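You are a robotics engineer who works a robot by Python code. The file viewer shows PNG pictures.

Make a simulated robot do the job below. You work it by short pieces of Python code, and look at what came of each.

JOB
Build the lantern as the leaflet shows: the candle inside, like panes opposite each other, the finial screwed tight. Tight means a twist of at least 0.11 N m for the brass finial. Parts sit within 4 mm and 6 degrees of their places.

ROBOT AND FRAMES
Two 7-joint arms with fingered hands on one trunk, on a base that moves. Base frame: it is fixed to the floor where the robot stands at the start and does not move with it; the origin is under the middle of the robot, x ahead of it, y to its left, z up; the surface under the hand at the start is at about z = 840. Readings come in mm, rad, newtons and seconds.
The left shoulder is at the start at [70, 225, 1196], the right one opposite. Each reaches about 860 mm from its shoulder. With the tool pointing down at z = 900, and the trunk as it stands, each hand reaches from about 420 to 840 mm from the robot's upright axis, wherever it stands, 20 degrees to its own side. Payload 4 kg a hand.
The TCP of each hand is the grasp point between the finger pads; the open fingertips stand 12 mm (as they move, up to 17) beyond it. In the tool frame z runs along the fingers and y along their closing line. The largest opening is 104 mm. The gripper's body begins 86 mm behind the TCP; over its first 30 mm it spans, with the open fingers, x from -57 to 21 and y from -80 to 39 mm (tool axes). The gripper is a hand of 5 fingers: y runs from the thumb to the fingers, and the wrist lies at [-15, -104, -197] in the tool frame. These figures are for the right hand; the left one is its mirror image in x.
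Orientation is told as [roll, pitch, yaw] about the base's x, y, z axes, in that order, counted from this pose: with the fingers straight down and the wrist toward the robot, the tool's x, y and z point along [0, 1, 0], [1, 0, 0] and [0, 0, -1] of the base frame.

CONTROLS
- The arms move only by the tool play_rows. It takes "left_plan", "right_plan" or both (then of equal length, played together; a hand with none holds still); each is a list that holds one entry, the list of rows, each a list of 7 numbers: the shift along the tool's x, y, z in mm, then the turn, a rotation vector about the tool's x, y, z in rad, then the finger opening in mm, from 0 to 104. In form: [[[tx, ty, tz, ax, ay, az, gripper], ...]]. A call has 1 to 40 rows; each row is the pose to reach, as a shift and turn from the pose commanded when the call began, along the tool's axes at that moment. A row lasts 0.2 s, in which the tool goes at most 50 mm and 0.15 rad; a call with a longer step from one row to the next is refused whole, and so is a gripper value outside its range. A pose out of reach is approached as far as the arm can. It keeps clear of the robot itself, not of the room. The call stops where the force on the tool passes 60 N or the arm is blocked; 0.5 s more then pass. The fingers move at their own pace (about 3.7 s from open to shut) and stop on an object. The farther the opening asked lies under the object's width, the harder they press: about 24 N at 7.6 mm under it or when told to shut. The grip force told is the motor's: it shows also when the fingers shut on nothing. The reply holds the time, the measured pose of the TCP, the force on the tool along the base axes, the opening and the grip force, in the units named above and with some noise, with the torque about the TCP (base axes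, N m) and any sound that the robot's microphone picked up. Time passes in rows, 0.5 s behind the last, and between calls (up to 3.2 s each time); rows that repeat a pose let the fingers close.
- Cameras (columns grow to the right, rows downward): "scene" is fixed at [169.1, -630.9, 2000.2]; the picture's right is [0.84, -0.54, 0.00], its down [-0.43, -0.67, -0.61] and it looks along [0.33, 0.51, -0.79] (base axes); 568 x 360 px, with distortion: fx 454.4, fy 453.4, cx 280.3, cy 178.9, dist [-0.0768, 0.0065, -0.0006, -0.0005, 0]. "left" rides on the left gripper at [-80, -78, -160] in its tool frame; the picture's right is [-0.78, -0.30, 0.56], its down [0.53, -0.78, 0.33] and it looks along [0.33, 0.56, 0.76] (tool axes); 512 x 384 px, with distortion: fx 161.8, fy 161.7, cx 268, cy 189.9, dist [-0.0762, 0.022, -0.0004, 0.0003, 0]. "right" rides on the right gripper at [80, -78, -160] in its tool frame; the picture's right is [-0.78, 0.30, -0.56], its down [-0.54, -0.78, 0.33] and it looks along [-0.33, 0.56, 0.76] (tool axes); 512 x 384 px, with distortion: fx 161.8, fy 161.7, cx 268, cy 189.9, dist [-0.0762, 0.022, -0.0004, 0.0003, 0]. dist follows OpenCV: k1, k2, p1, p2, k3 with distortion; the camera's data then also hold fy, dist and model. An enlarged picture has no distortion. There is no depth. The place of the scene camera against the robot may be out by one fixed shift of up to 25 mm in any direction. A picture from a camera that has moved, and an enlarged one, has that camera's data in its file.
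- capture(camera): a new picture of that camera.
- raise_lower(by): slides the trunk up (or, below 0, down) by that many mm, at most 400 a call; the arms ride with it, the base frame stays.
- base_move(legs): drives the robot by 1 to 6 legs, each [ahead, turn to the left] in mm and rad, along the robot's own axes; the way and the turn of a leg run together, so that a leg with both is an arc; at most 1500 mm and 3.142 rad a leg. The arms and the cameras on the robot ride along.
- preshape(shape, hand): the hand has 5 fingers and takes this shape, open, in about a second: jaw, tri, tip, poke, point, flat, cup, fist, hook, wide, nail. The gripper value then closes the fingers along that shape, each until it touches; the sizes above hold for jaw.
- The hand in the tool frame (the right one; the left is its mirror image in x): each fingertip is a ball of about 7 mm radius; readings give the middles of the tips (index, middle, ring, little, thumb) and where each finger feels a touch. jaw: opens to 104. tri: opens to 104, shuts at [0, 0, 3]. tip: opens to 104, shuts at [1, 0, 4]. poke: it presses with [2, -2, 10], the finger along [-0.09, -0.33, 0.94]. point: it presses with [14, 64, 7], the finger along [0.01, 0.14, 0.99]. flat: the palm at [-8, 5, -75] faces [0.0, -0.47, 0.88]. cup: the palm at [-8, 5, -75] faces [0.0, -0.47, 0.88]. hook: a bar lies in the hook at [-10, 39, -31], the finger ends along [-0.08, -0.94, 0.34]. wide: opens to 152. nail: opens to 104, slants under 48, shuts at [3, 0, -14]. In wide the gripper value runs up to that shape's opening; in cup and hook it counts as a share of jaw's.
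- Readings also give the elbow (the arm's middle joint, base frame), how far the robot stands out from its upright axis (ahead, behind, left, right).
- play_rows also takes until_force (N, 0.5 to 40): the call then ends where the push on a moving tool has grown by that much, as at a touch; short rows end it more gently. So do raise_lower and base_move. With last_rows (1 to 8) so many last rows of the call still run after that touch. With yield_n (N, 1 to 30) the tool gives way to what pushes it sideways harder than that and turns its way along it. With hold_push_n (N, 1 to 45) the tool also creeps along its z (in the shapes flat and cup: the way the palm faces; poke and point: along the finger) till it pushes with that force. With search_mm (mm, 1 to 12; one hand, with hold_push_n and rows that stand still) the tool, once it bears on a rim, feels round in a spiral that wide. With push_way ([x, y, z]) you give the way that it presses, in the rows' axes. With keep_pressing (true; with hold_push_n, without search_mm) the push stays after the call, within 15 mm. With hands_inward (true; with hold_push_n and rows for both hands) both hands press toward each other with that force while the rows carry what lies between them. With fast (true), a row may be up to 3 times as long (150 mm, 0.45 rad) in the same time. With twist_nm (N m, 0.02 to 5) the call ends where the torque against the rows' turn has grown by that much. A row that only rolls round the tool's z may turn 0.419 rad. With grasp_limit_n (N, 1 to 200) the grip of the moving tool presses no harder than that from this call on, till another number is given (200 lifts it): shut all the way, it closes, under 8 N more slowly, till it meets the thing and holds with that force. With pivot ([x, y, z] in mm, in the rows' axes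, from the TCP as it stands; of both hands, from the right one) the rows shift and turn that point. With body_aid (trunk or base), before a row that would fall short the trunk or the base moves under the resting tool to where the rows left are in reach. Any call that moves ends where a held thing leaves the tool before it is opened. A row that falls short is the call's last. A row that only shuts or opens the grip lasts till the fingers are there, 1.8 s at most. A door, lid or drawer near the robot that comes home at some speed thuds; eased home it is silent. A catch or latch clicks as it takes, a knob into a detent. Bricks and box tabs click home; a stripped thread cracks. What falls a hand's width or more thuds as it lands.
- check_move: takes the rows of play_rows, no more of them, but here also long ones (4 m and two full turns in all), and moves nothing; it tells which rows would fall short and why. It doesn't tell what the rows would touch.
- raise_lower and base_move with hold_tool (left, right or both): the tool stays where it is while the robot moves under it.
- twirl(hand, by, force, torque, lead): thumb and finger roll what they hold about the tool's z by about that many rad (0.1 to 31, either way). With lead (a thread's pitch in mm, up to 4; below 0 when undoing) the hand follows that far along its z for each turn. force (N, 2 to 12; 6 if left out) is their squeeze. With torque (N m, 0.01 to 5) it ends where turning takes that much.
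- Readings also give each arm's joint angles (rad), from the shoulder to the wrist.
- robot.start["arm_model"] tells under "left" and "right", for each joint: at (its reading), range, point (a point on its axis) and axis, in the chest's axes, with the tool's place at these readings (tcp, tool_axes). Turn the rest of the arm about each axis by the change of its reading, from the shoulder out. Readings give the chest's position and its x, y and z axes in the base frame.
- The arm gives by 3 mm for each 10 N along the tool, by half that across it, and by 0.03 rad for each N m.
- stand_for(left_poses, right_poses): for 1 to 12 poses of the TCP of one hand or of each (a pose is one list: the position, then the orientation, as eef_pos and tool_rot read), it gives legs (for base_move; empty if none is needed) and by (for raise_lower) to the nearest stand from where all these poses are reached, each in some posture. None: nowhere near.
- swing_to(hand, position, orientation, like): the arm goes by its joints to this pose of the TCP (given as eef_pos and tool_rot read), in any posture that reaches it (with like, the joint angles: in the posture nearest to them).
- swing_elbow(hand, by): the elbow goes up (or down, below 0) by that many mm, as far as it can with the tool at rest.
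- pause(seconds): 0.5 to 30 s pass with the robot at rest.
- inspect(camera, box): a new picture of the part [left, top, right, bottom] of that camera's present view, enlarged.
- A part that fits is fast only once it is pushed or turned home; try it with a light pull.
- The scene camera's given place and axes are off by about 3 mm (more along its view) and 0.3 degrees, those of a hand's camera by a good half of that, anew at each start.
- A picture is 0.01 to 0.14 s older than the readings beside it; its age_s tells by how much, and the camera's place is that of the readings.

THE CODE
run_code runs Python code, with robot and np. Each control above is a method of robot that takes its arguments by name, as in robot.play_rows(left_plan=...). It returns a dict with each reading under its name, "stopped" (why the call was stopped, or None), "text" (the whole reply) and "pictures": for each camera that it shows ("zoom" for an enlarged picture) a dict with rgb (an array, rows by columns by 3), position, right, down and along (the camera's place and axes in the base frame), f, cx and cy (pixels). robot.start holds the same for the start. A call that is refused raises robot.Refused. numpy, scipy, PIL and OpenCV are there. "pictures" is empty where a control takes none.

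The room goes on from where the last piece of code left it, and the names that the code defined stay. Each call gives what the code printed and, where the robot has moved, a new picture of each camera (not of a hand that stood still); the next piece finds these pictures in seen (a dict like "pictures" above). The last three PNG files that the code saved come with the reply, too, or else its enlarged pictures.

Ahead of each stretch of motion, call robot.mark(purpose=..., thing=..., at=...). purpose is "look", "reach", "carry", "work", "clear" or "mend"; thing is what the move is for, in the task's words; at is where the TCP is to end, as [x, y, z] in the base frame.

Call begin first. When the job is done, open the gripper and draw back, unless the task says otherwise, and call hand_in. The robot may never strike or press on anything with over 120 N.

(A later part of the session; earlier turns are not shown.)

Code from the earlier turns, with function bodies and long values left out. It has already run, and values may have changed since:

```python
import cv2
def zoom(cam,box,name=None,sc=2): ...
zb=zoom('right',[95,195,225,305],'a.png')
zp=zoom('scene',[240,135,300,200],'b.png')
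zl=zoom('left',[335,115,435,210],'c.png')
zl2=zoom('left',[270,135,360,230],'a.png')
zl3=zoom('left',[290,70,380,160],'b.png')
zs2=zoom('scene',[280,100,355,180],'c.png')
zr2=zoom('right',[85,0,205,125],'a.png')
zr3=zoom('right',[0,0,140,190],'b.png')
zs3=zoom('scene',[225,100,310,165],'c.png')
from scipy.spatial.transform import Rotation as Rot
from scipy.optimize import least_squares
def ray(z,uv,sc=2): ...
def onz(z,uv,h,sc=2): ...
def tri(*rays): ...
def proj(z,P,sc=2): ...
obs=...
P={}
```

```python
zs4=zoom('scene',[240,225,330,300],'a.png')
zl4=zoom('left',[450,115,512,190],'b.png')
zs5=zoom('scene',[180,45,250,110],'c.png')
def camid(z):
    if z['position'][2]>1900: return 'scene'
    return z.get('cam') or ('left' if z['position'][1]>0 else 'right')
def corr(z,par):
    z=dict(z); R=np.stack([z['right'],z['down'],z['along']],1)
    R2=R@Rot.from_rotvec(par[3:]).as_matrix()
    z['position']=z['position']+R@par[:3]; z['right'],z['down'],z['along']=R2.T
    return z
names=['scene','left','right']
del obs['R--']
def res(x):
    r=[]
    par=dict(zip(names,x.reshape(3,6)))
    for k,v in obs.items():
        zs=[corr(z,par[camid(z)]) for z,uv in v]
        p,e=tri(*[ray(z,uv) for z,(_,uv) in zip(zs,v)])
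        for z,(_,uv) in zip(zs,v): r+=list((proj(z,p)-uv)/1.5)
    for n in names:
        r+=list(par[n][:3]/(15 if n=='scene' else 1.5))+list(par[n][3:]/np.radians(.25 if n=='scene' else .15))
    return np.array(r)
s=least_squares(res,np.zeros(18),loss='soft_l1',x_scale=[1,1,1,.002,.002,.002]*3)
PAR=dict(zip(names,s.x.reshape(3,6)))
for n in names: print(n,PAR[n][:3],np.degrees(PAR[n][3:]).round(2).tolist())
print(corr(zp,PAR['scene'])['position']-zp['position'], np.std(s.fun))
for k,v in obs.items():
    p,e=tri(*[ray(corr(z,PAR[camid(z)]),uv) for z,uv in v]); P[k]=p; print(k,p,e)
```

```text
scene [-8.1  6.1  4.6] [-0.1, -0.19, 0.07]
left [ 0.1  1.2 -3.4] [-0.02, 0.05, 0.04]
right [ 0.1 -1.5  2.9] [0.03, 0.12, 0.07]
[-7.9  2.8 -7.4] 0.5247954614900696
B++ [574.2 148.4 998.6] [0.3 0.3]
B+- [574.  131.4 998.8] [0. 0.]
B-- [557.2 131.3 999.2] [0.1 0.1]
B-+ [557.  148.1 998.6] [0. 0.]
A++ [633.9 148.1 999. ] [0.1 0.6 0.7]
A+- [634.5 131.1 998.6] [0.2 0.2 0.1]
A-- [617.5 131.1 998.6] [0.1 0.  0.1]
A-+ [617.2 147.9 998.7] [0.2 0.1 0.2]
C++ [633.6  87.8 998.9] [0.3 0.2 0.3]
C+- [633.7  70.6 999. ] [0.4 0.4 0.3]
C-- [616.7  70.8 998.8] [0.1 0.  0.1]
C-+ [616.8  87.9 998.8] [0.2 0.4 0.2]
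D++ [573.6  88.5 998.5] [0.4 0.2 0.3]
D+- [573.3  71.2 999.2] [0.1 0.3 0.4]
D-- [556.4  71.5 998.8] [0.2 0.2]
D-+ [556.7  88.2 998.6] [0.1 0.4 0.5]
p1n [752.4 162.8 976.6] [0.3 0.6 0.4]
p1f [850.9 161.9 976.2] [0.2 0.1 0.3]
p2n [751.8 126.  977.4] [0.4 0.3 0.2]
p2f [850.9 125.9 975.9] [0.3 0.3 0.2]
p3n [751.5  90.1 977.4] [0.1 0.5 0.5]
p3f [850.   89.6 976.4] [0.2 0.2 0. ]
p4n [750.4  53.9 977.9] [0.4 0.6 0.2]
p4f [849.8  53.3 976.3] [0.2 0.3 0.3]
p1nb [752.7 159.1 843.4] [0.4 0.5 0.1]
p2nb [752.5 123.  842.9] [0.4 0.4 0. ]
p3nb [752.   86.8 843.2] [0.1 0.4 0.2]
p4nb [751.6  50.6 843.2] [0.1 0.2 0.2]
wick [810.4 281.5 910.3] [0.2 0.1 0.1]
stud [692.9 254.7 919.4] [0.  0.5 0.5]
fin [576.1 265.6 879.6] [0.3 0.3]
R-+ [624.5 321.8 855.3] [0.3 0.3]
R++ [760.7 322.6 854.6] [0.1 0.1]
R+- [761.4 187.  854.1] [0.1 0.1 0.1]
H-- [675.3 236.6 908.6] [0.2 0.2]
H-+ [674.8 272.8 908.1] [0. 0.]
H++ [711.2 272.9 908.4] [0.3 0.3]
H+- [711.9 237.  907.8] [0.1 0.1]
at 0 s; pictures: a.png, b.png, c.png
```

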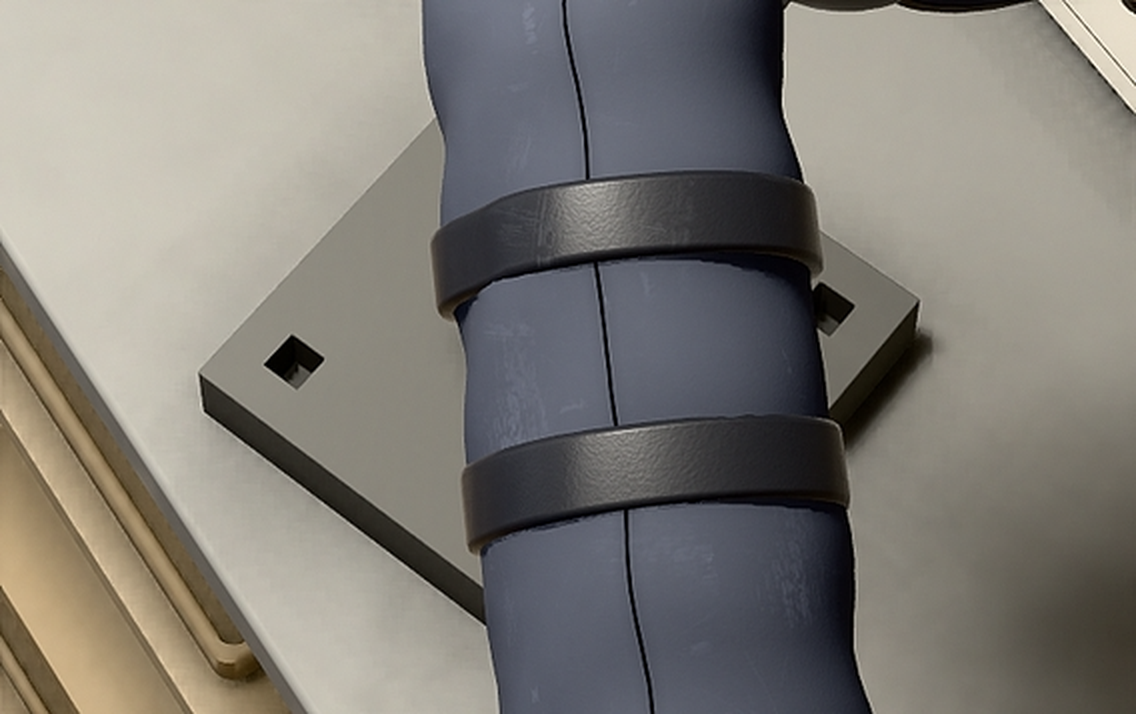

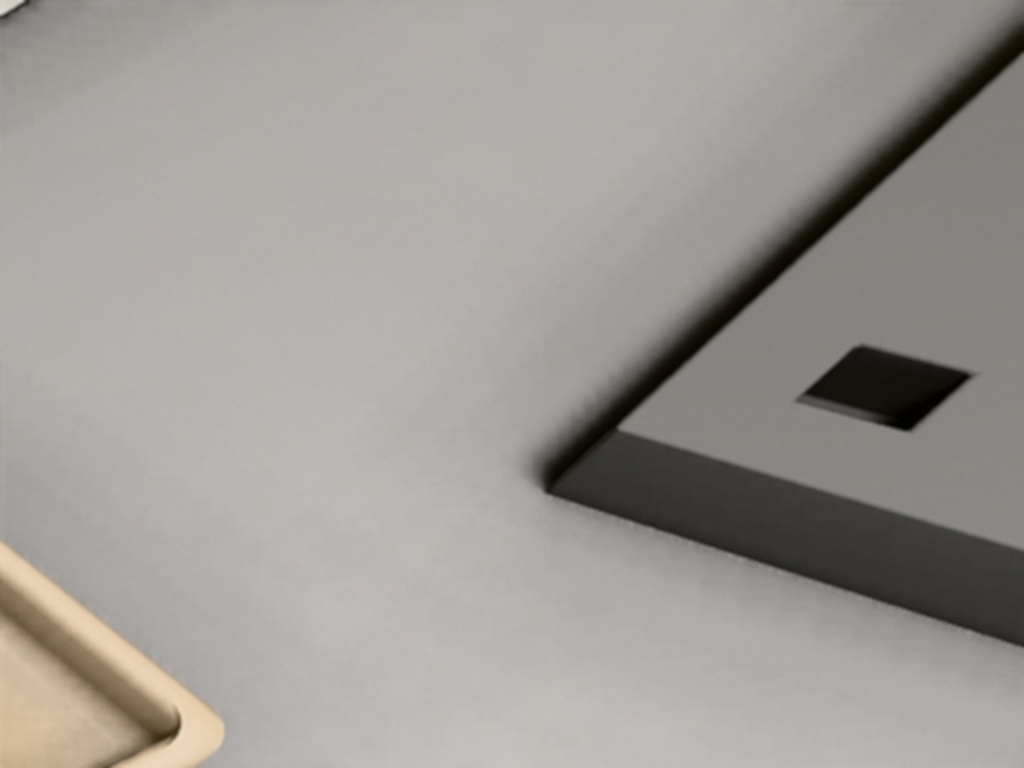

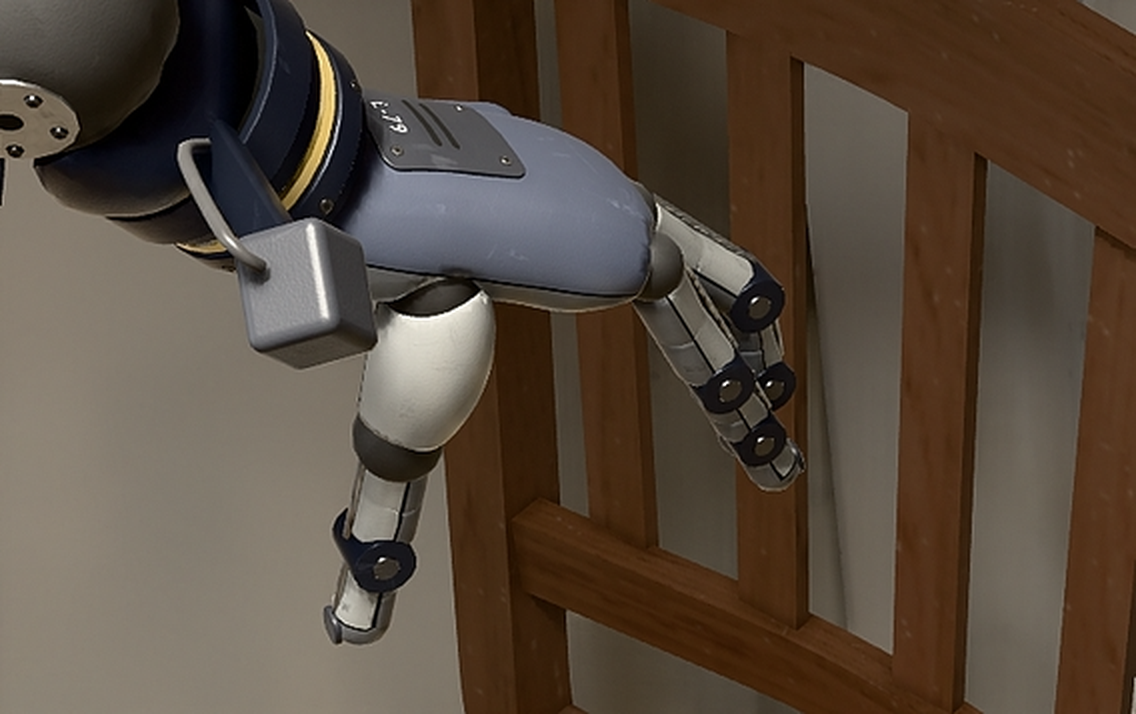

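```python
zl4['cam']='left'
obs.update({'b-+':[(zb,(110,721)),(zs4,(199,373))],'b+-':[(zb,(907,164)),(zs4,(920,300))],'b++':[(zb,(376,74)),(zl4,(617,429))],
'h4a':[(zb,(242,583)),(zs4,(293,334))],'h4b':[(zb,(310,581)),(zs4,(324,358))],'h4c':[(zb,(288,644)),(zs4,(296,389))],'h4d':[(zb,(218,646)),(zs4,(264,365))],
'h2a':[(zb,(820,192)),(zs4,(823,282))],'h2b':[(zb,(860,197)),(zs4,(854,305))],'h2c':[(zb,(853,235)),(zs4,(829,336))],
'h1a':[(zb,(414,129)),(zl4,(796,400))],'h1b':[(zb,(470,137)),(zl4,(860,345))],'h1c':[(zb,(455,182)),(zl4,(974,375))],'h1d':[(zb,(399,175)),(zl4,(911,431))]})
s=least_squares(res,np.zeros(18),loss='soft_l1',x_scale=[1,1,1,.002,.002,.002]*3)
PAR=dict(zip(names,s.x.reshape(3,6)))
for n in names: print(n,PAR[n][:3],np.degrees(PAR[n][3:]).round(2).tolist())
print(corr(zp,PAR['scene'])['position']-zp['position'], np.std(s.fun))
for k,v in obs.items():
    p,e=tri(*[ray(corr(z,PAR[camid(z)]),uv) for z,uv in v]); P[k]=p; print(k,p,e)
def C(z): return corr(z,PAR[camid(z)])
hb=np.mean([P[k][2] for k in P if k[0] in 'bh'])
print(hb)
for uv in [(376,74),(907,164),(817,675),(110,721)]: print(onz(C(zb),uv,hb))
H={}
for k,q in {'++':[(414,129),(470,137),(455,182),(399,175)],'+-':[(820,192),(860,197),(853,235),(813,232)],'--':[(739,572),(787,571),(779,623),(730,625)],'-+':[(242,583),(310,581),(288,644),(218,646)]}.items():
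    pts=np.array([onz(C(zb),uv,hb) for uv in q]); H[k]=pts.mean(0); print(k,H[k],np.linalg.norm(pts-np.roll(pts,1,0),axis=1))
for a,b in [('++','-+'),('+-','--'),('++','+-'),('-+','--')]:
    d=H[a]-H[b]; print(np.linalg.norm(d),np.degrees(np.arctan2(d[1],d[0])))
print(sum(H.values())/4)
print(robot.start['arm_model'])
```

```text
scene [-8.7  5.5  4.3] [-0.11, -0.18, 0.11]
left [ 0.2  1.4 -3. ] [-0.01, 0.02, 0.02]
right [ 0.2 -1.7  2.7] [0.01, 0.11, 0.06]
[-8.2  3.3 -6.8] 0.4973016407596342
B++ [574.3 148.7 998.7] [0.3 0.3]
B+- [574.1 131.8 998.8] [0. 0.]
B-- [557.3 131.7 999.2] [0.1 0.1]
B-+ [557.1 148.5 998.7] [0. 0.]
A++ [634.  148.5 999. ] [0.1 0.6 0.7]
A+- [634.6 131.5 998.5] [0.2 0.2 0.1]
A-- [617.6 131.5 998.6] [0.1 0.  0.1]
A-+ [617.3 148.3 998.7] [0.2 0.1 0.2]
C++ [633.7  88.2 998.8] [0.3 0.2 0.3]
C+- [633.9  71.  998.9] [0.4 0.4 0.4]
C-- [616.8  71.2 998.6] [0.1 0.  0.1]
C-+ [616.9  88.3 998.7] [0.2 0.4 0.2]
D++ [573.7  88.9 998.4] [0.5 0.2 0.3]
D+- [573.5  71.6 999.1] [0.2 0.3 0.4]
D-- [556.5  71.9 998.6] [0.1 0.1]
D-+ [556.8  88.6 998.6] [0.1 0.4 0.5]
p1n [752.7 163.1 976.4] [0.4 0.6 0.3]
p1f [851.2 162.2 975.9] [0.2 0.1 0.3]
p2n [752.  126.4 977.2] [0.4 0.3 0.1]
p2f [851.3 126.3 975.7] [0.3 0.3 0.2]
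p3n [751.7  90.5 977.2] [0.1 0.5 0.5]
p3f [850.4  89.9 976.1] [0.2 0.1 0.1]
p4n [750.6  54.3 977.7] [0.4 0.6 0.2]
p4f [850.1  53.6 976. ] [0.2 0.3 0.2]
p1nb [752.9 159.5 843.1] [0.5 0.6 0.1]
p2nb [752.7 123.4 842.7] [0.5 0.4 0.1]
p3nb [752.2  87.2 842.9] [0.2 0.4 0.2]
p4nb [751.9  50.9 842.9] [0.2 0.2 0.2]
wick [810.7 281.9 910.1] [0.2 0.1 0.1]
stud [693.  255.1 919.4] [0.  0.5 0.5]
fin [576.1 265.8 879.8] [0.3 0.3]
R-+ [624.6 322.  855.5] [0.2 0.2]
R++ [761.  323.  854.4] [0.2 0.2]
R+- [761.6 187.4 853.9] [0.  0.1 0.1]
H-- [675.4 237.  908.5] [0.3 0.3]
H-+ [674.9 273.1 908.1] [0. 0.]
H++ [711.4 273.2 908.3] [0.2 0.2]
H+- [712.2 237.4 907.7] [0.1 0.1]
b-+ [387.3 -97.2 863.3] [0.1 0.1]
b+- [ 577.1 -192.5  863.2] [0.2 0.2]
b++ [529.7 -50.2 864. ] [0.1 0.1]
h4a [ 416.4 -101.8  864.4] [0.2 0.2]
h4b [ 420.2 -113.6  864.3] [0.1 0.1]
h4c [ 408.1 -117.8  864.8] [0.1 0.1]
h4d [ 404.3 -105.8  864.2] [0.1 0.1]
h2a [ 556.3 -171.8  862.4] [0.5 0.5]
h2b [ 559.5 -183.7  864.3] [0.1 0.1]
h2c [ 547.6 -187.8  864.1] [0.1 0.1]
h1a [520.9 -66.8 865.4] [0. 0.]
h1b [524.9 -79.  864.7] [0.3 0.3]
h1c [513.  -83.3 864.1] [0.1 0.1]
h1d [508.9 -71.3 864.8] [0.1 0.1]
864.1382344300577
[529.8 -50.2 864.1]
[ 577.  -192.4  864.1]
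[ 434.2 -239.9  864.1]
[387.4 -97.1 864.1]
++ [517.1 -75.  864.1] [13.  13.1 13.  12.8]
+- [ 551.4 -179.8  864.1] [13.1 13.  12.7 12.7]
-- [ 446.8 -214.4  864.1] [13.1 13.2 13.1 13.2]
-+ [ 412.2 -109.7  864.1] [12.6 12.6 13.  12.7]
110.45285203863926 18.32727300401108
110.19424358220806 18.284339952931823
110.2926746401387 108.16409117681337
110.2096702040805 108.29842988745791
[ 481.9 -144.7  864.1]
{'left': {'at': [1.06483, 0.83689, -0.43179, 1.98409, 0.98122, -1.90119, 0.62727], 'range': [[-1.15192, 2.96706], [-0.40143, 2.56563], [-2.56563, 2.56563], [0.03491, 2.51327], [-2.86234, 2.86234], [-2.00713, 2.00713], [-3.00197, 3.00197]], 'point': [[69.8, 155.0, 0.1], [69.8, 225.0, 0.1], [127.8, 298.5, -32.0], [277.4, 464.4, -94.1], [335.1, 420.7, -23.5], [423.0, 303.7, 128.3], [456.1, 303.8, 84.4]], 'axis': [[0.0, -1.0, 0.0], [0.4845, 0.0, 0.8748], [-0.5859, -0.7426, 0.3245], [0.3872, -0.6083, -0.6928], [-0.4166, 0.5549, -0.7201], [-0.4683, -0.8099, -0.3532], [-0.6019, -0.0003, 0.7986]], 'slides': [False, False, False, False, False, False, False], 'tcp': [527.4, 288.8, -68.9], 'tool_axes': [[-0.0005, 1.0, 0.0], [1.0, 0.0005, 0.0001], [0.0001, 0.0, -1.0]]}, 'right': {'at': [1.47498, 0.92799, -1.19223, 2.03593, 1.08682, -1.54776, 1.03062], 'range': [[-1.15192, 2.96706], [-0.40143, 2.56563], [-2.56563, 2.56563], [0.03491, 2.51327], [-2.86234, 2.86234], [-2.00713, 2.00713], [-3.00197, 3.00197]], 'point': [[69.8, -155.0, 0.1], [69.8, -225.0, 0.1], [128.9, -304.3, -5.6], [282.2, -478.0, -12.9], [342.0, -402.3, 17.7], [431.7, -221.7, 79.0], [464.8, -221.8, 35.1]], 'axis': [[0.0, -1.0, 0.0], [-0.0954, 0.0, -0.9954], [0.5967, -0.8004, -0.0572], [-0.2058, -0.2215, 0.9532], [0.4256, 0.8569, 0.2911], [0.6843, -0.5152, 0.5161], [0.6018, -0.0008, -0.7986]], 'slides': [False, False, False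, False, False, False, False], 'tcp': [536.2, -206.9, -118.2], 'tool_axes': [[0.0012, 1.0, -0.0001], [1.0, -0.0012, 0.0], [0.0, -0.0001, -1.0]]}}
at 0 s; pictures: none, as the robot has not moved
```

```python
def T(*v): return tri(*[ray(C(z),uv) for z,uv in v])
print('post bottoms',T((zl,(421,684)),(zp,(380,476))),T((zl,(481,657)),(zp,(413,512)),(zr3,(260,545))),T((zl,(705,545)),(zp,(522,657)),(zr3,(436,636))))
print('stand',T((zl,(410,737)),(zp,(328,466)),(zr3,(136,519))),T((zl,(781,556)),(zr3,(444,672))),T((zl,(773,579)),(zr3,(457,689))))
def circ(pts):
    pts=np.array(pts)[:,:2]; A=np.c_[2*pts,np.ones(len(pts))]; x=np.linalg.lstsq(A,(pts**2).sum(1),rcond=None)[0]
    r=np.sqrt(x[2]+x[0]**2+x[1]**2); return x[:2],round(2*r,1),np.linalg.norm(pts-x[:2],axis=1)-r
for h in [868,870,872]:
    print('ring out',circ([onz(C(zb),uv,h) for uv in [(487,400),(620,281),(706,360),(575,483)]]),'in',circ([onz(C(zb),uv,h) for uv in [(503,400),(615,295),(692,360),(577,467)]]))
print('candle',circ([onz(C(zs3),uv,910) for uv in [(811,126),(954,126),(882,75),(882,177)]]),circ([onz(C(zl2),uv,910) for uv in [(199,168),(295,135),(262,103),(230,201)]]))
print(onz(C(zs3),(878,331),844))
print('finial',[onz(C(zs3),uv,870) for uv in [(213,556),(314,554),(263,517),(265,593)]],circ([onz(C(zl2),uv,870) for uv in [(549,660),(598,613),(646,662),(598,709)]]))
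for h in [866,868,870,872]:
    print(h,circ([onz(C(zs3),uv,h) for uv in [(213,556),(314,554),(263,517),(265,593)]]),circ([onz(C(zl2),uv,h) for uv in [(549,660),(598,613),(646,662),(598,709)]]))
zg=zoom('left',[398,135,425,160],'a.png')
zf=zoom('scene',[230,143,252,163],'b.png')
zz=zoom('scene',[355,190,385,220],'c.png')
```

```text
post bottoms (array([557.2, 148.8, 862.7]), array([0.5, 0.5])) (array([557.2, 132.1, 864.4]), array([0.8, 0.6, 0.9])) (array([556.6,  72.1, 864.4]), array([0.7, 0.5, 0.8]))
stand (array([546. , 160. , 862.6]), array([0.3, 0.1, 0.2])) (array([545.4,  61.1, 862.2]), array([0.4, 0.4])) (array([544.8,  61. , 846. ]), array([0.6, 0.6]))
ring out (array([ 482.2, -145.1]), np.float64(52.8), array([-0.1,  0.1, -0.1,  0.1])) in (array([ 482.2, -145. ]), np.float64(45.3), array([ 0.1, -0.1,  0. , -0.1]))
ring out (array([ 482.1, -145. ]), np.float64(52.5), array([-0.1,  0.1, -0.1,  0.1])) in (array([ 482.1, -144.9]), np.float64(45.0), array([ 0.1, -0.1,  0. , -0.1]))
ring out (array([ 482. , -144.9]), np.float64(52.2), array([-0.1,  0.1, -0.1,  0.1])) in (array([ 482. , -144.8]), np.float64(44.8), array([ 0.1, -0.1,  0. , -0.1]))
candle (array([810.4, 282.3]), np.float64(44.6), array([-0.2, -0.1,  0.1,  0.2])) (array([811.3, 281.4]), np.float64(44.4), array([-0.1, -0.1,  0. ,  0.1]))
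[796.7 261.9 844. ]
finial [array([564.2, 274.2, 870. ]), array([589.9, 258.3, 870. ]), array([584.4, 279.4, 870. ]), array([570., 253., 870.])] (array([576.1, 266.4]), np.float64(30.7), array([-0.2,  0.2, -0.2,  0.2]))
866 (array([578.6, 269.5]), np.float64(30.3), array([ 0.,  0., -0., -0.])) (array([577.4, 266.9]), np.float64(31.0), array([-0.2,  0.2, -0.2,  0.2]))
868 (array([577.8, 267.9]), np.float64(30.2), array([ 0.,  0., -0., -0.])) (array([576.8, 266.7]), np.float64(30.9), array([-0.2,  0.2, -0.2,  0.2]))
870 (array([577.1, 266.3]), np.float64(30.1), array([ 0.,  0., -0., -0.])) (array([576.1, 266.4]), np.float64(30.7), array([-0.2,  0.2, -0.2,  0.2]))
872 (array([576.3, 264.7]), np.float64(30.1), array([ 0.,  0., -0., -0.])) (array([575.5, 266.1]), np.float64(30.6), array([-0.2,  0.2, -0.2,  0.2]))
at 0 s; pictures: a.png, b.png, c.png
```

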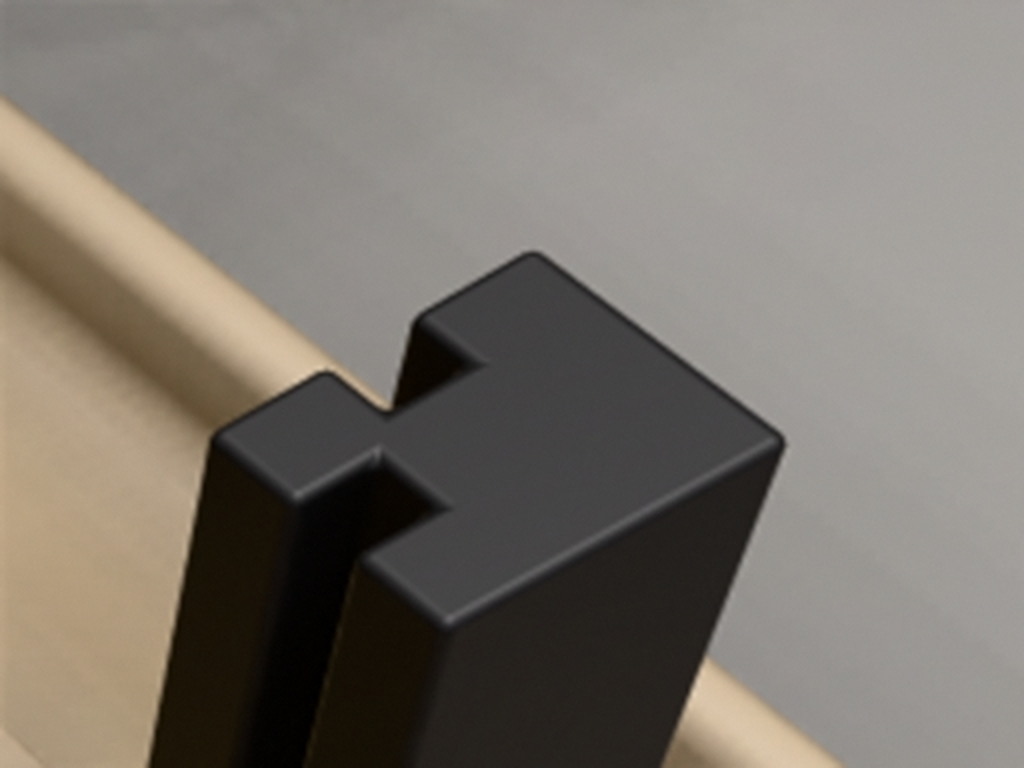

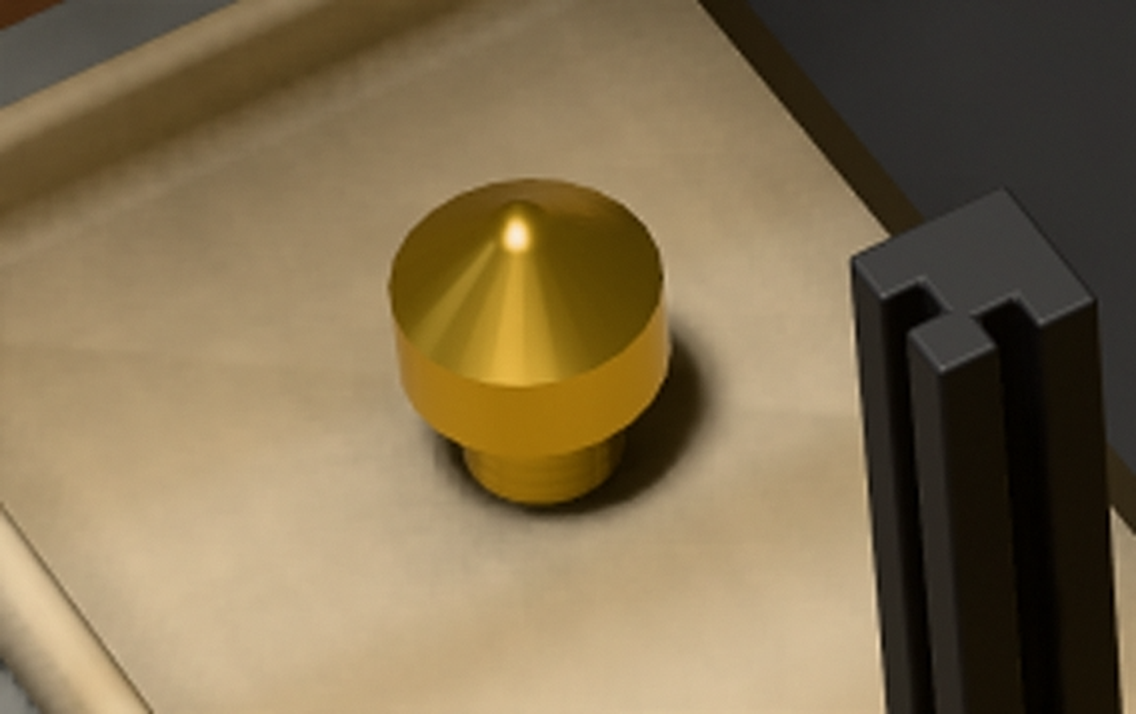

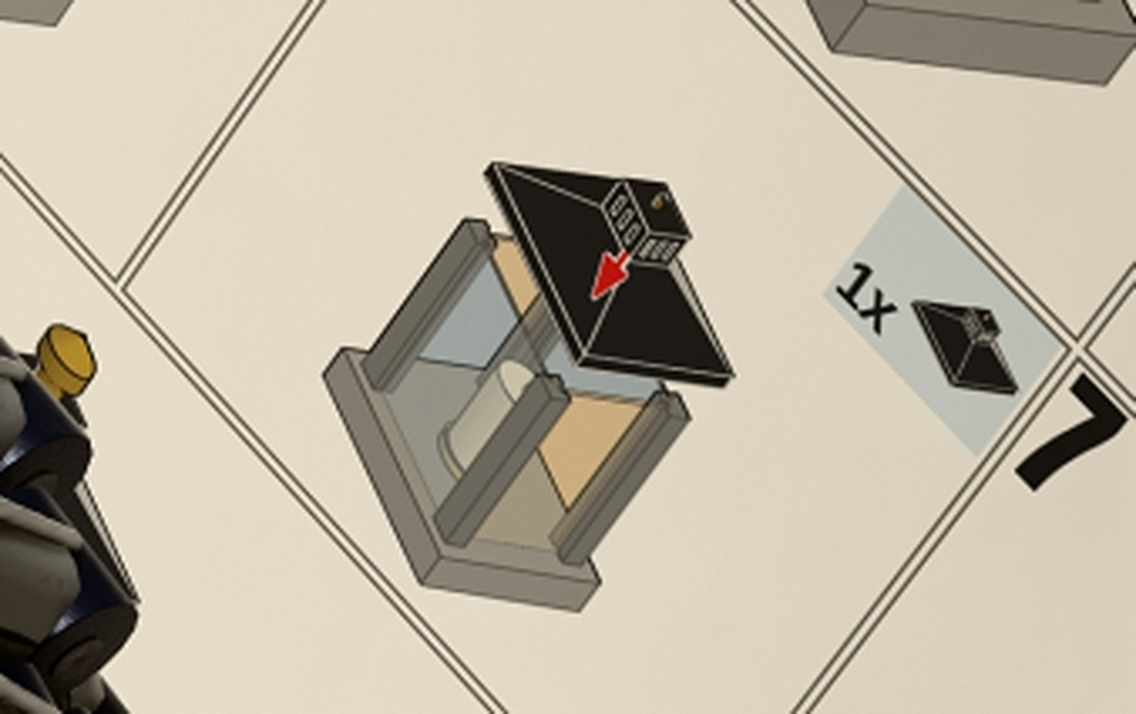

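```python
for uv in [(210,438),(328,369),(388,412),(487,364),(417,317),(534,249),(787,440),(446,628),(365,559),(452,508),(379,452),(296,502)]:
    print(onz(C(zg),uv,998.7))
zz=zoom('right',[195,140,235,180],'a.png')
zz=zoom('scene',[398,192,428,225],'b.png')
zz=zoom('scene',[368,222,410,288],'c.png')
```

```text
[573.8  89.1 998.7]
[573.8  82.5 998.7]
[569.6  82.4 998.7]
[569.1  77.4 998.7]
[573.8  77.7 998.7]
[573.8  71.4 998.7]
[556.3  71.5 998.7]
[556.4  89.  998.7]
[562.5  88.9 998.7]
[562.5  84.2 998.7]
[567.7  84.2 998.7]
[567.6  88.8 998.7]
at 0 s; pictures: a.png, b.png, c.png
```

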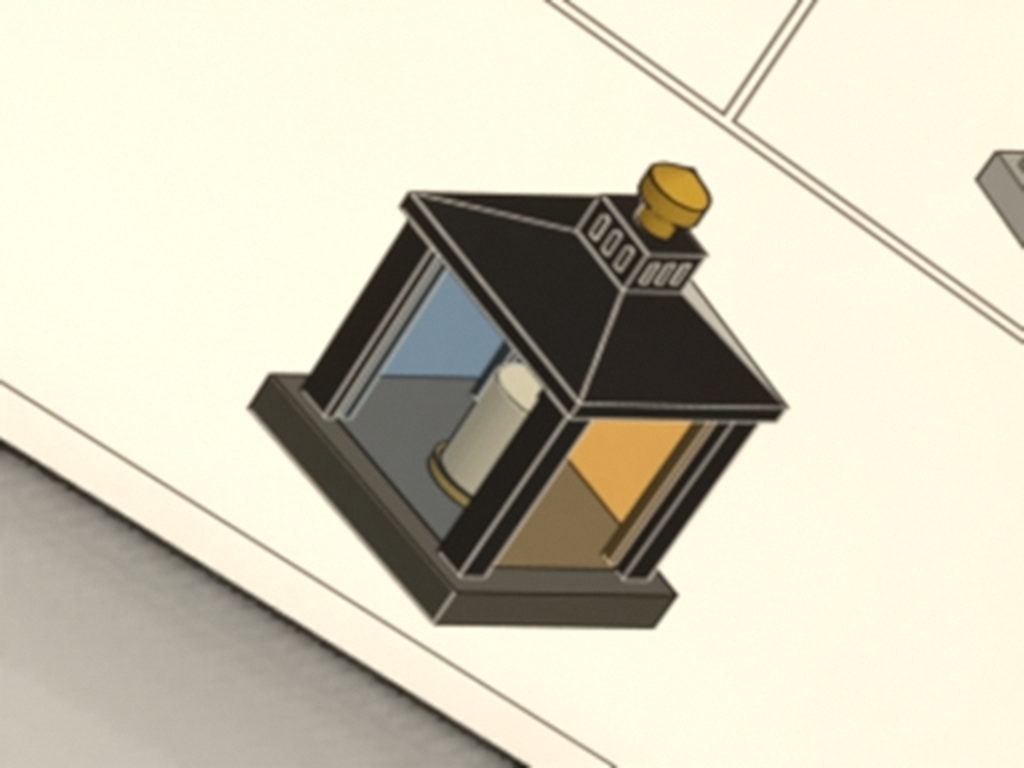

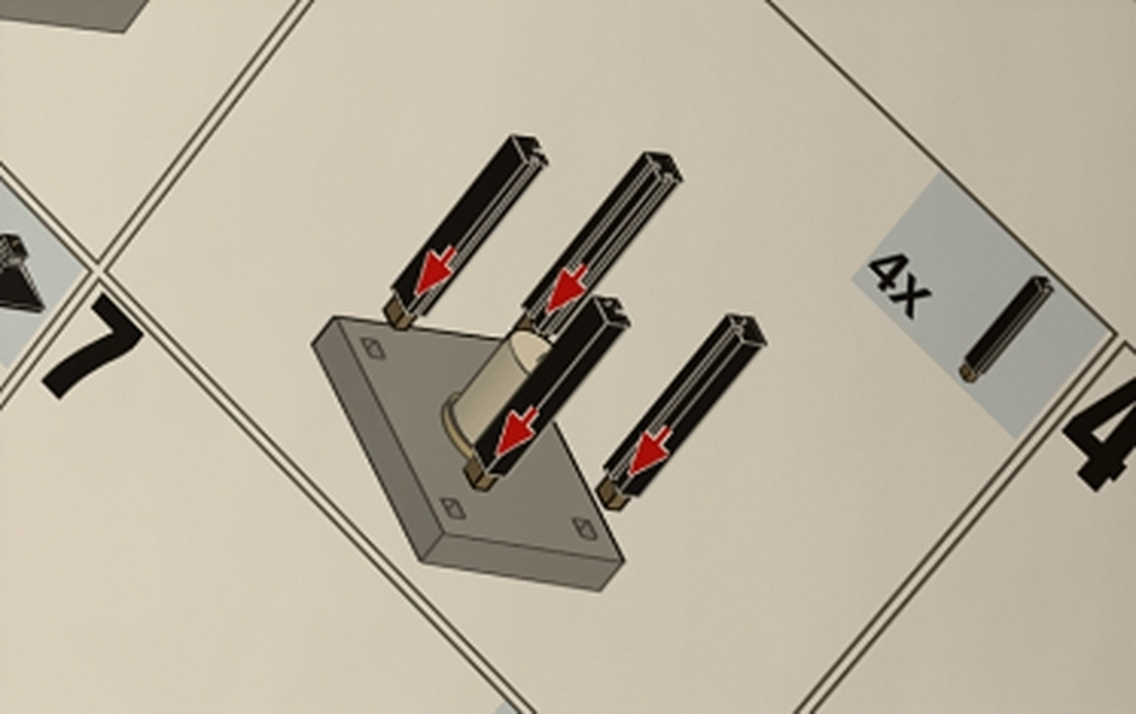

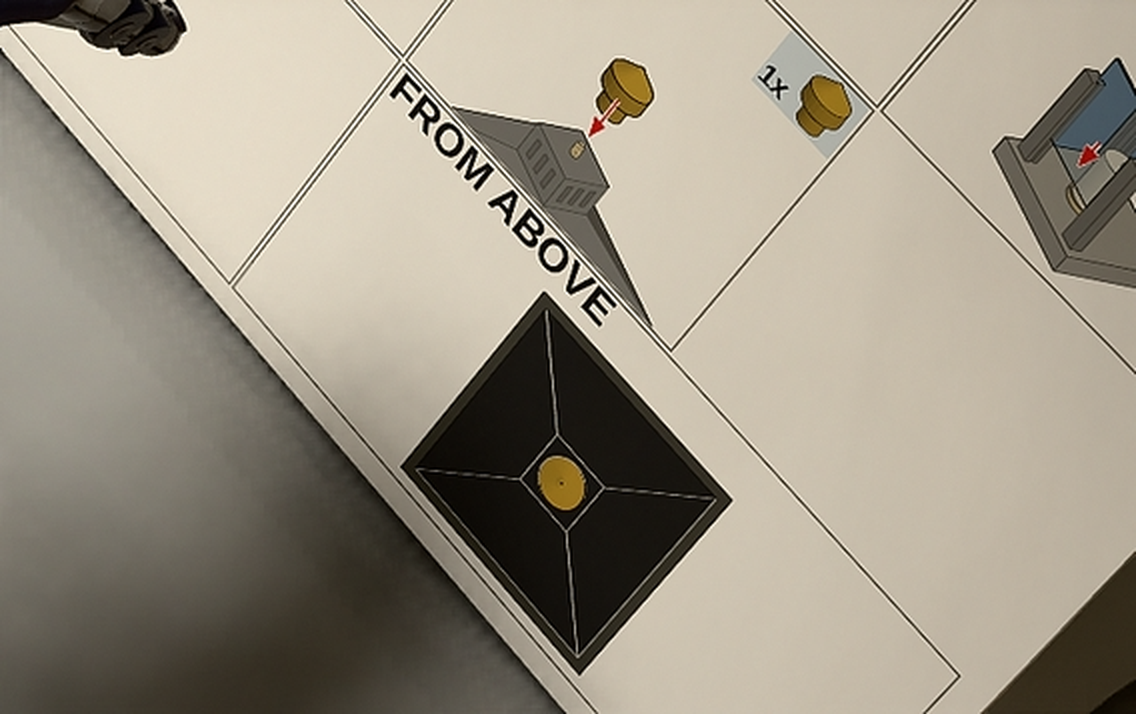

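```python
S0=robot.start['pictures']
for uv in [(171,166),(319,97),(510,283),(275,358)]: print('table',onz(C(S0['scene']),uv,840,1))
print(onz(C(S0['right']),(297,354),840,1),onz(C(S0['left']),(338,319),840,1))
print('leaflet', tri(ray(C(S0['scene']),(363,121),1),ray(C(S0['right']),(237,17),1)), tri(ray(C(S0['scene']),(479,231),1),ray(C(S0['right']),(372,159),1)), tri(ray(C(S0['left']),(405,130),1),ray(C(S0['right']),(168,149),1)), onz(C(S0['scene']),(407,309),840,1))
zz=zoom('right',[0,270,160,384],'a.png')
zz2=zoom('scene',[0,170,300,360],'b.png')
zz3=zoom('left',[380,260,512,384],'c.png')
hp=np.pi/2; yb=np.radians(18.3)
print(robot.stand_for(left_poses=[[811,282,895,0,0,0],[801,162,965,0,0,-hp],[801,54,965,0,0,-hp],[801,54,1110,0,0,-hp],[482,-145,920,0,0,-.5],[430,-162,1130,0,0,yb]]))
```

```text
table [365.4 354.9 840. ]
table [966.3 357.5 840. ]
table [ 971.9 -539.4  840. ]
table [ 321.3 -348.5  840. ]
[ 372.9 -539.   840. ] [366.2 357.4 840. ]
leaflet (array([ 825.6,  -12.9, 1104.9]), array([0.5, 0.5])) (array([ 829.9, -430.8, 1101.9]), array([0.5, 0.5])) (array([679. , -13.3, 845.8]), array([1., 1.])) [ 681.4 -433.5  840. ]
{'stopped': None, 'text': 'legs: [[0.0, 0.785], [106.1, 0.0], [0.0, -1.833]]\nby: 0.0', 'legs': [[0.0, 0.785], [106.1, 0.0], [0.0, -1.833]], 'by': 0.0, 'pictures': {}}
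at 0 s; pictures: scene, a.png, b.png, c.png
```

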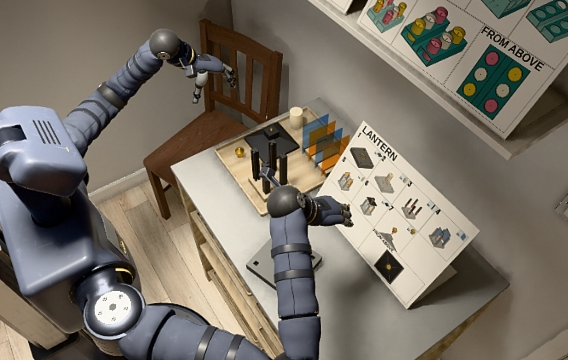

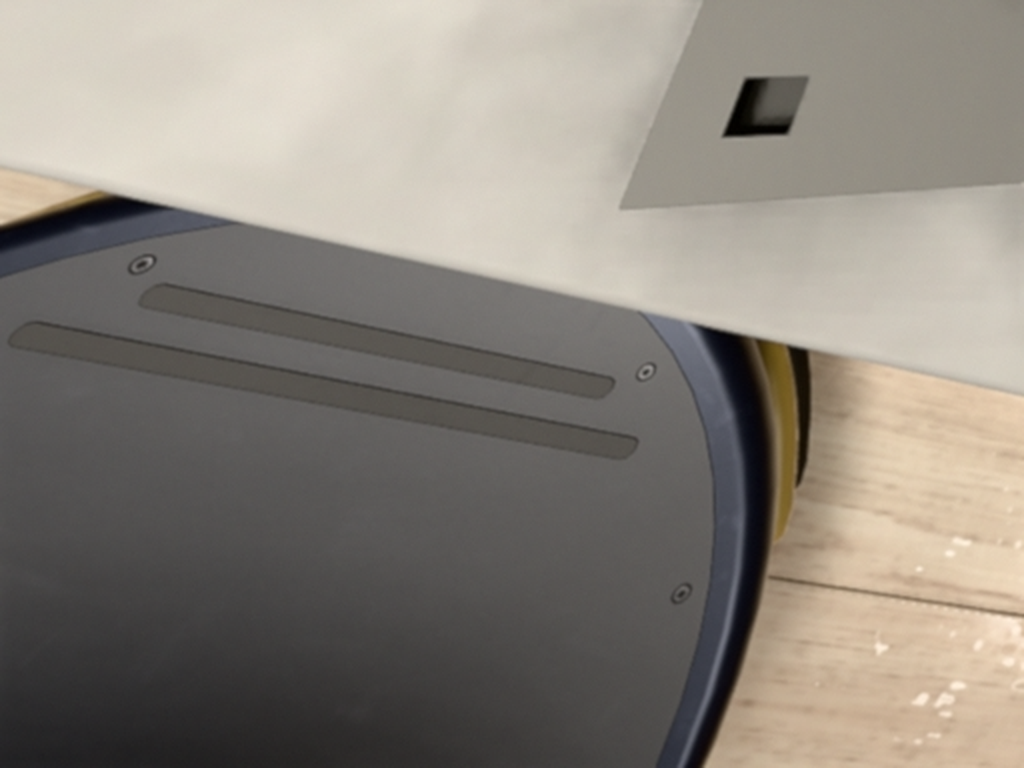

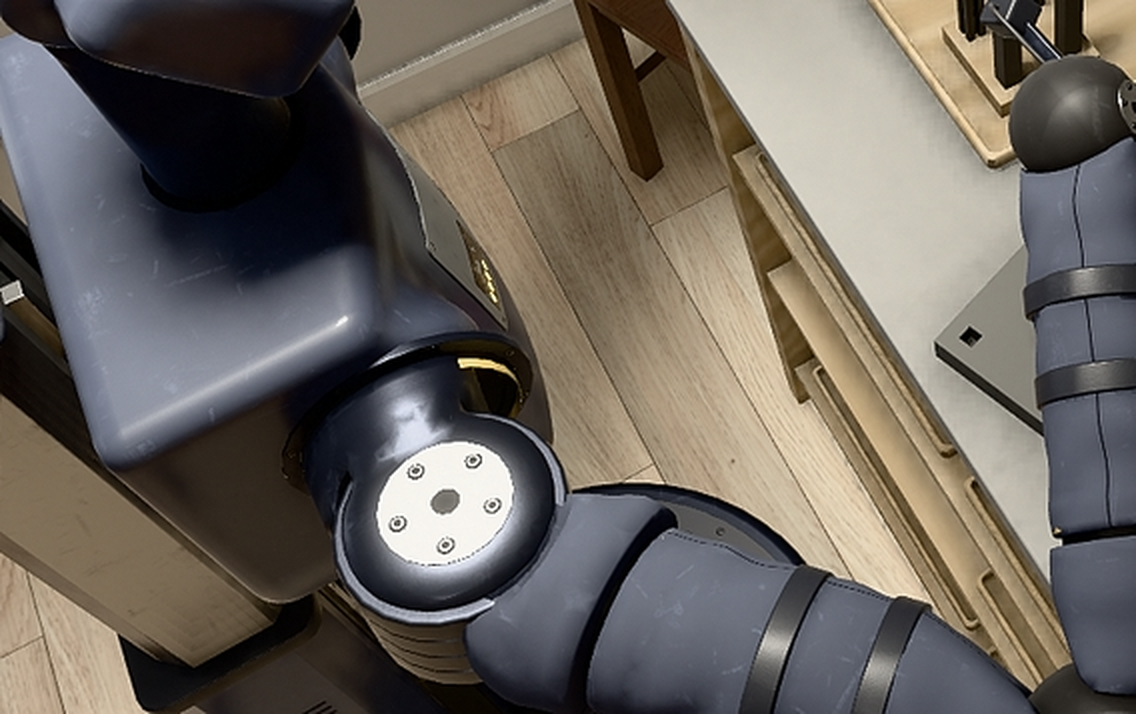

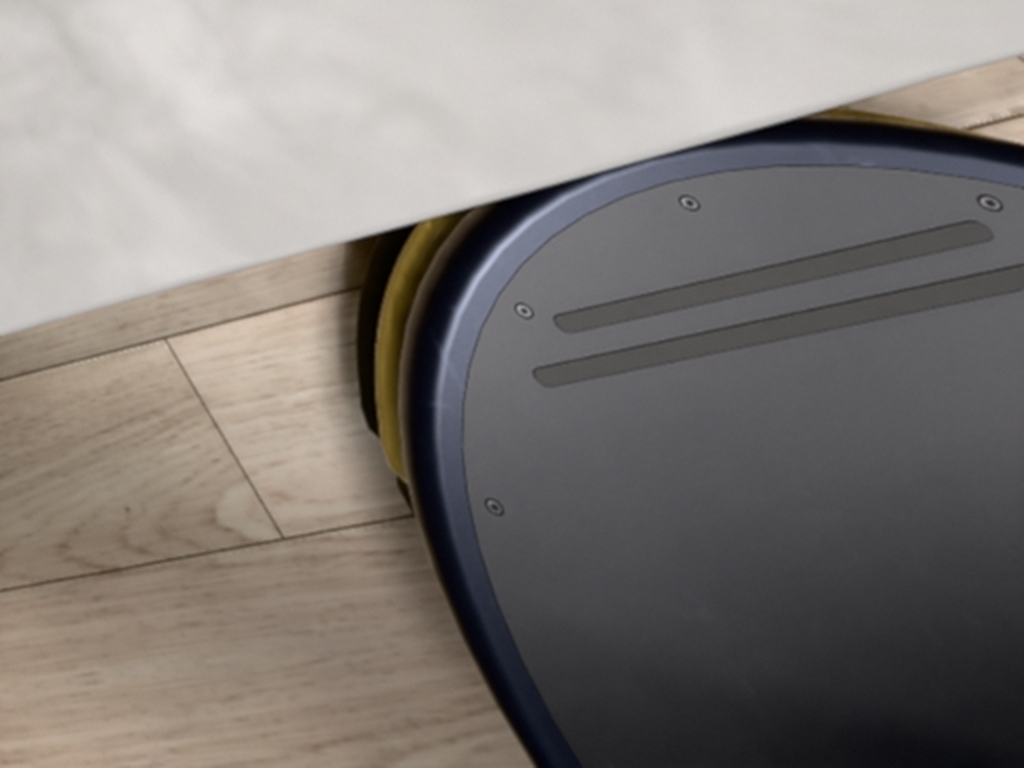

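```python
zz['cam']='right'; zz3['cam']='left'
print('screws',T((zz,(142,264)),(zz3,(689,203))))
hh=T((zz,(142,264)),(zz3,(689,203)))[0][2]
for uv in [(410,400),(430,280),(500,205),(800,118),(1010,140),(415,520),(530,760)]:
    p=onz(C(zz3),uv,hh-30); print(p,np.hypot(*p[:2]).round(),np.degrees(np.arctan2(p[1],p[0])).round())
for uv in [(377,350),(410,235),(357,330),(375,240)]:
  for h in (100,40):
    p=onz(C(zz3),uv,h); print(p,np.hypot(*p[:2]).round(),np.degrees(np.arctan2(p[1],p[0])).round())
R0=np.array([[0,1,0],[1,0,0],[0,0,-1.]]).T
def Rtool(rpy): return Rot.from_euler('xyz',rpy).as_matrix()@R0
def Ry(deg): return Rtool([0,0,np.radians(deg)])
AM=robot.start['arm_model']
def fk(q,hand='left'):
    m=AM[hand]; R=np.eye(3); t=np.zeros(3); pts=[]
    for i in range(7):
        p=np.array(m['point'][i]); pts.append(R@p+t)
        Ri=cv2.Rodrigues(np.array(m['axis'][i])*(q[i]-m['at'][i]))[0]
        t=R@(p-Ri@p)+t; R=R@Ri
    return R@np.array(m['tcp'])+t, R@np.array(m['tool_axes']).T, np.array(pts)
def ik(p,R,stand,q0,hand='left'):
    x,y,th,h=stand; Rb=Rot.from_euler('z',th).as_matrix(); o=np.array([x,y,h])
    pl=Rb.T@(np.array(p)-o); Rl=Rb.T@R
    lo,hi=np.array(AM[hand]['range']).T; mid=(lo+hi)/2; hw=(hi-lo)/2
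    def f(q):
        a,b,_=fk(q,hand)
        return np.r_[(a-pl),300*cv2.Rodrigues(b@Rl.T)[0].ravel(),3*((q-mid)/hw)**3]
    s=least_squares(f,np.clip(q0,lo+1e-3,hi-1e-3),bounds=(lo,hi),max_nfev=60)
    q=s.x; pts=fk(q,hand)[2]@Rb.T+o
    return q,np.linalg.norm(s.fun[:6]),np.min(np.minimum(q-lo,hi-q)),pts
poses={'candle':([811,282,895],-10),'candleP':([482,-145,915],-60),'C':([625,80,975],-90),'A':([625,140,975],0),'D':([565,80,1010],0),
'h--':([447,-214,975],-71.7),'h-+':([412,-110,1010],-71.7),'p1':([801,162,965],-90),'p4':([801,54,965],-90),'p4u':([801,54,1120],-90),
'sideL':([465,-92,1135],-71.7),'near18':([430,-162,1135],18.3),'near18d':([430,-162,985],18.3),'near-162':([430,-162,1135],-161.7),'near-162d':([430,-162,985],-161.7),'far18':([534,-127,1135],18.3),'far-162':([534,-127,1135],-161.7),'far-162d':([534,-127,985],-161.7),'roof0':([693,255,897],0),'roof-90':([693,255,897],-90),'fin':([576,266,865],-30),'finP':([482,-145,1090],-60)}
q0=np.array(AM['left']['at'])
for th in (-35,-50,-65):
  for h in (1196,1300,1380):
    out=[]
    for k,(p,y) in poses.items():
        q,e,m,pts=ik(p,Ry(y),(0,0,np.radians(th),h),q0)
        out.append(f"{k}:{'X%.0f'%e if e>1 else '%.2f'%m}")
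    print(th,h,' '.join(out))
```

```text
screws (array([277.4,  52.7, 518.1]), array([7.8, 7.8]))
[231.9 208.1 488.1] 312.0 42.0
[274.7 165.3 488.1] 321.0 31.0
[296.3 115.5 488.1] 318.0 21.0
[298.6 -12.8 488.1] 299.0 -2.0
[273.2 -65.8 488.1] 281.0 -14.0
[189.2 238.9 488.1] 305.0 52.0
[107.5 254.7 488.1] 276.0 67.0
[158.7 207.  100. ] 261.0 53.0
[144.2 206.9  40. ] 252.0 55.0
[219.5 136.3 100. ] 258.0 32.0
[207.9 132.6  40. ] 247.0 33.0
[172.6 210.9 100. ] 273.0 51.0
[158.8 211.   40. ] 264.0 53.0
[222.  159.9 100. ] 274.0 36.0
[210.6 157.4  40. ] 263.0 37.0
-35 1196 candle:1.10 candleP:0.33 C:0.78 A:0.35 D:0.15 h--:0.41 h-+:0.07 p1:X1 p4:0.45 p4u:0.18 sideL:0.30 near18:0.32 near18d:0.38 near-162:0.37 near-162d:0.54 far18:0.29 far-162:0.21 far-162d:0.39 roof0:0.73 roof-90:0.56 fin:0.53 finP:0.34
-35 1300 candle:0.90 candleP:0.48 C:0.87 A:0.43 D:0.20 h--:0.49 h-+:0.12 p1:X12 p4:X3 p4u:0.45 sideL:0.20 near18:0.39 near18d:0.28 near-162:0.50 near-162d:0.63 far18:0.33 far-162:0.34 far-162d:0.48 roof0:0.89 roof-90:0.61 fin:0.72 finP:0.29
-35 1380 candle:0.58 candleP:0.66 C:0.92 A:0.57 D:0.32 h--:0.63 h-+:0.25 p1:X29 p4:X21 p4u:0.41 sideL:0.20 near18:0.35 near18d:0.17 near-162:0.58 near-162d:0.68 far18:0.33 far-162:0.42 far-162d:0.53 roof0:1.08 roof-90:0.42 fin:0.36 finP:0.34
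-50 1196 candle:0.76 candleP:0.14 C:0.43 A:0.26 D:0.02 h--:0.19 h-+:X28 p1:0.41 p4:0.54 p4u:0.31 sideL:0.14 near18:0.20 near18d:0.19 near-162:0.39 near-162d:0.57 far18:0.09 far-162:0.21 far-162d:0.43 roof0:0.57 roof-90:0.33 fin:0.41 finP:0.15
-50 1300 candle:0.16 candleP:0.31 C:0.59 A:0.35 D:0.08 h--:0.29 h-+:X13 p1:0.27 p4:0.61 p4u:0.48 sideL:0.03 near18:0.20 near18d:0.19 near-162:0.53 near-162d:0.64 far18:0.16 far-162:0.36 far-162d:0.55 roof0:0.71 roof-90:X6 fin:0.22 finP:0.10
-50 1380 candle:0.68 candleP:0.50 C:0.25 A:0.49 D:0.21 h--:0.43 h-+:0.10 p1:X16 p4:0.21 p4u:0.57 sideL:0.04 near18:0.21 near18d:0.13 near-162:0.58 near-162d:0.76 far18:0.20 far-162:0.47 far-162d:0.62 roof0:0.34 roof-90:0.50 fin:X15 finP:0.15
-65 1196 candle:0.65 candleP:0.01 C:0.26 A:0.01 D:X2 h--:0.02 h-+:X58 p1:0.21 p4:0.37 p4u:0.09 sideL:0.06 near18:0.11 near18d:X4 near-162:0.34 near-162d:0.39 far18:0.21 far-162:0.29 far-162d:0.31 roof0:0.23 roof-90:0.33 fin:0.35 finP:0.02
-65 1300 candle:0.87 candleP:0.19 C:0.47 A:0.28 D:0.06 h--:0.12 h-+:X40 p1:X2 p4:0.53 p4u:0.28 sideL:X16 near18:X2 near18d:0.06 near-162:0.40 near-162d:0.47 far18:0.10 far-162:0.24 far-162d:0.54 roof0:0.28 roof-90:0.59 fin:X26 finP:X10
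-65 1380 candle:0.54 candleP:0.40 C:0.69 A:0.43 D:0.19 h--:0.28 h-+:0.01 p1:X19 p4:0.38 p4u:0.42 sideL:X14 near18:0.00 near18d:0.07 near-162:0.40 near-162d:0.59 far18:0.10 far-162:0.38 far-162d:0.71 roof0:X16 roof-90:X2 fin:X66 finP:0.02
at 0 s; pictures: none, as the robot has not moved
```

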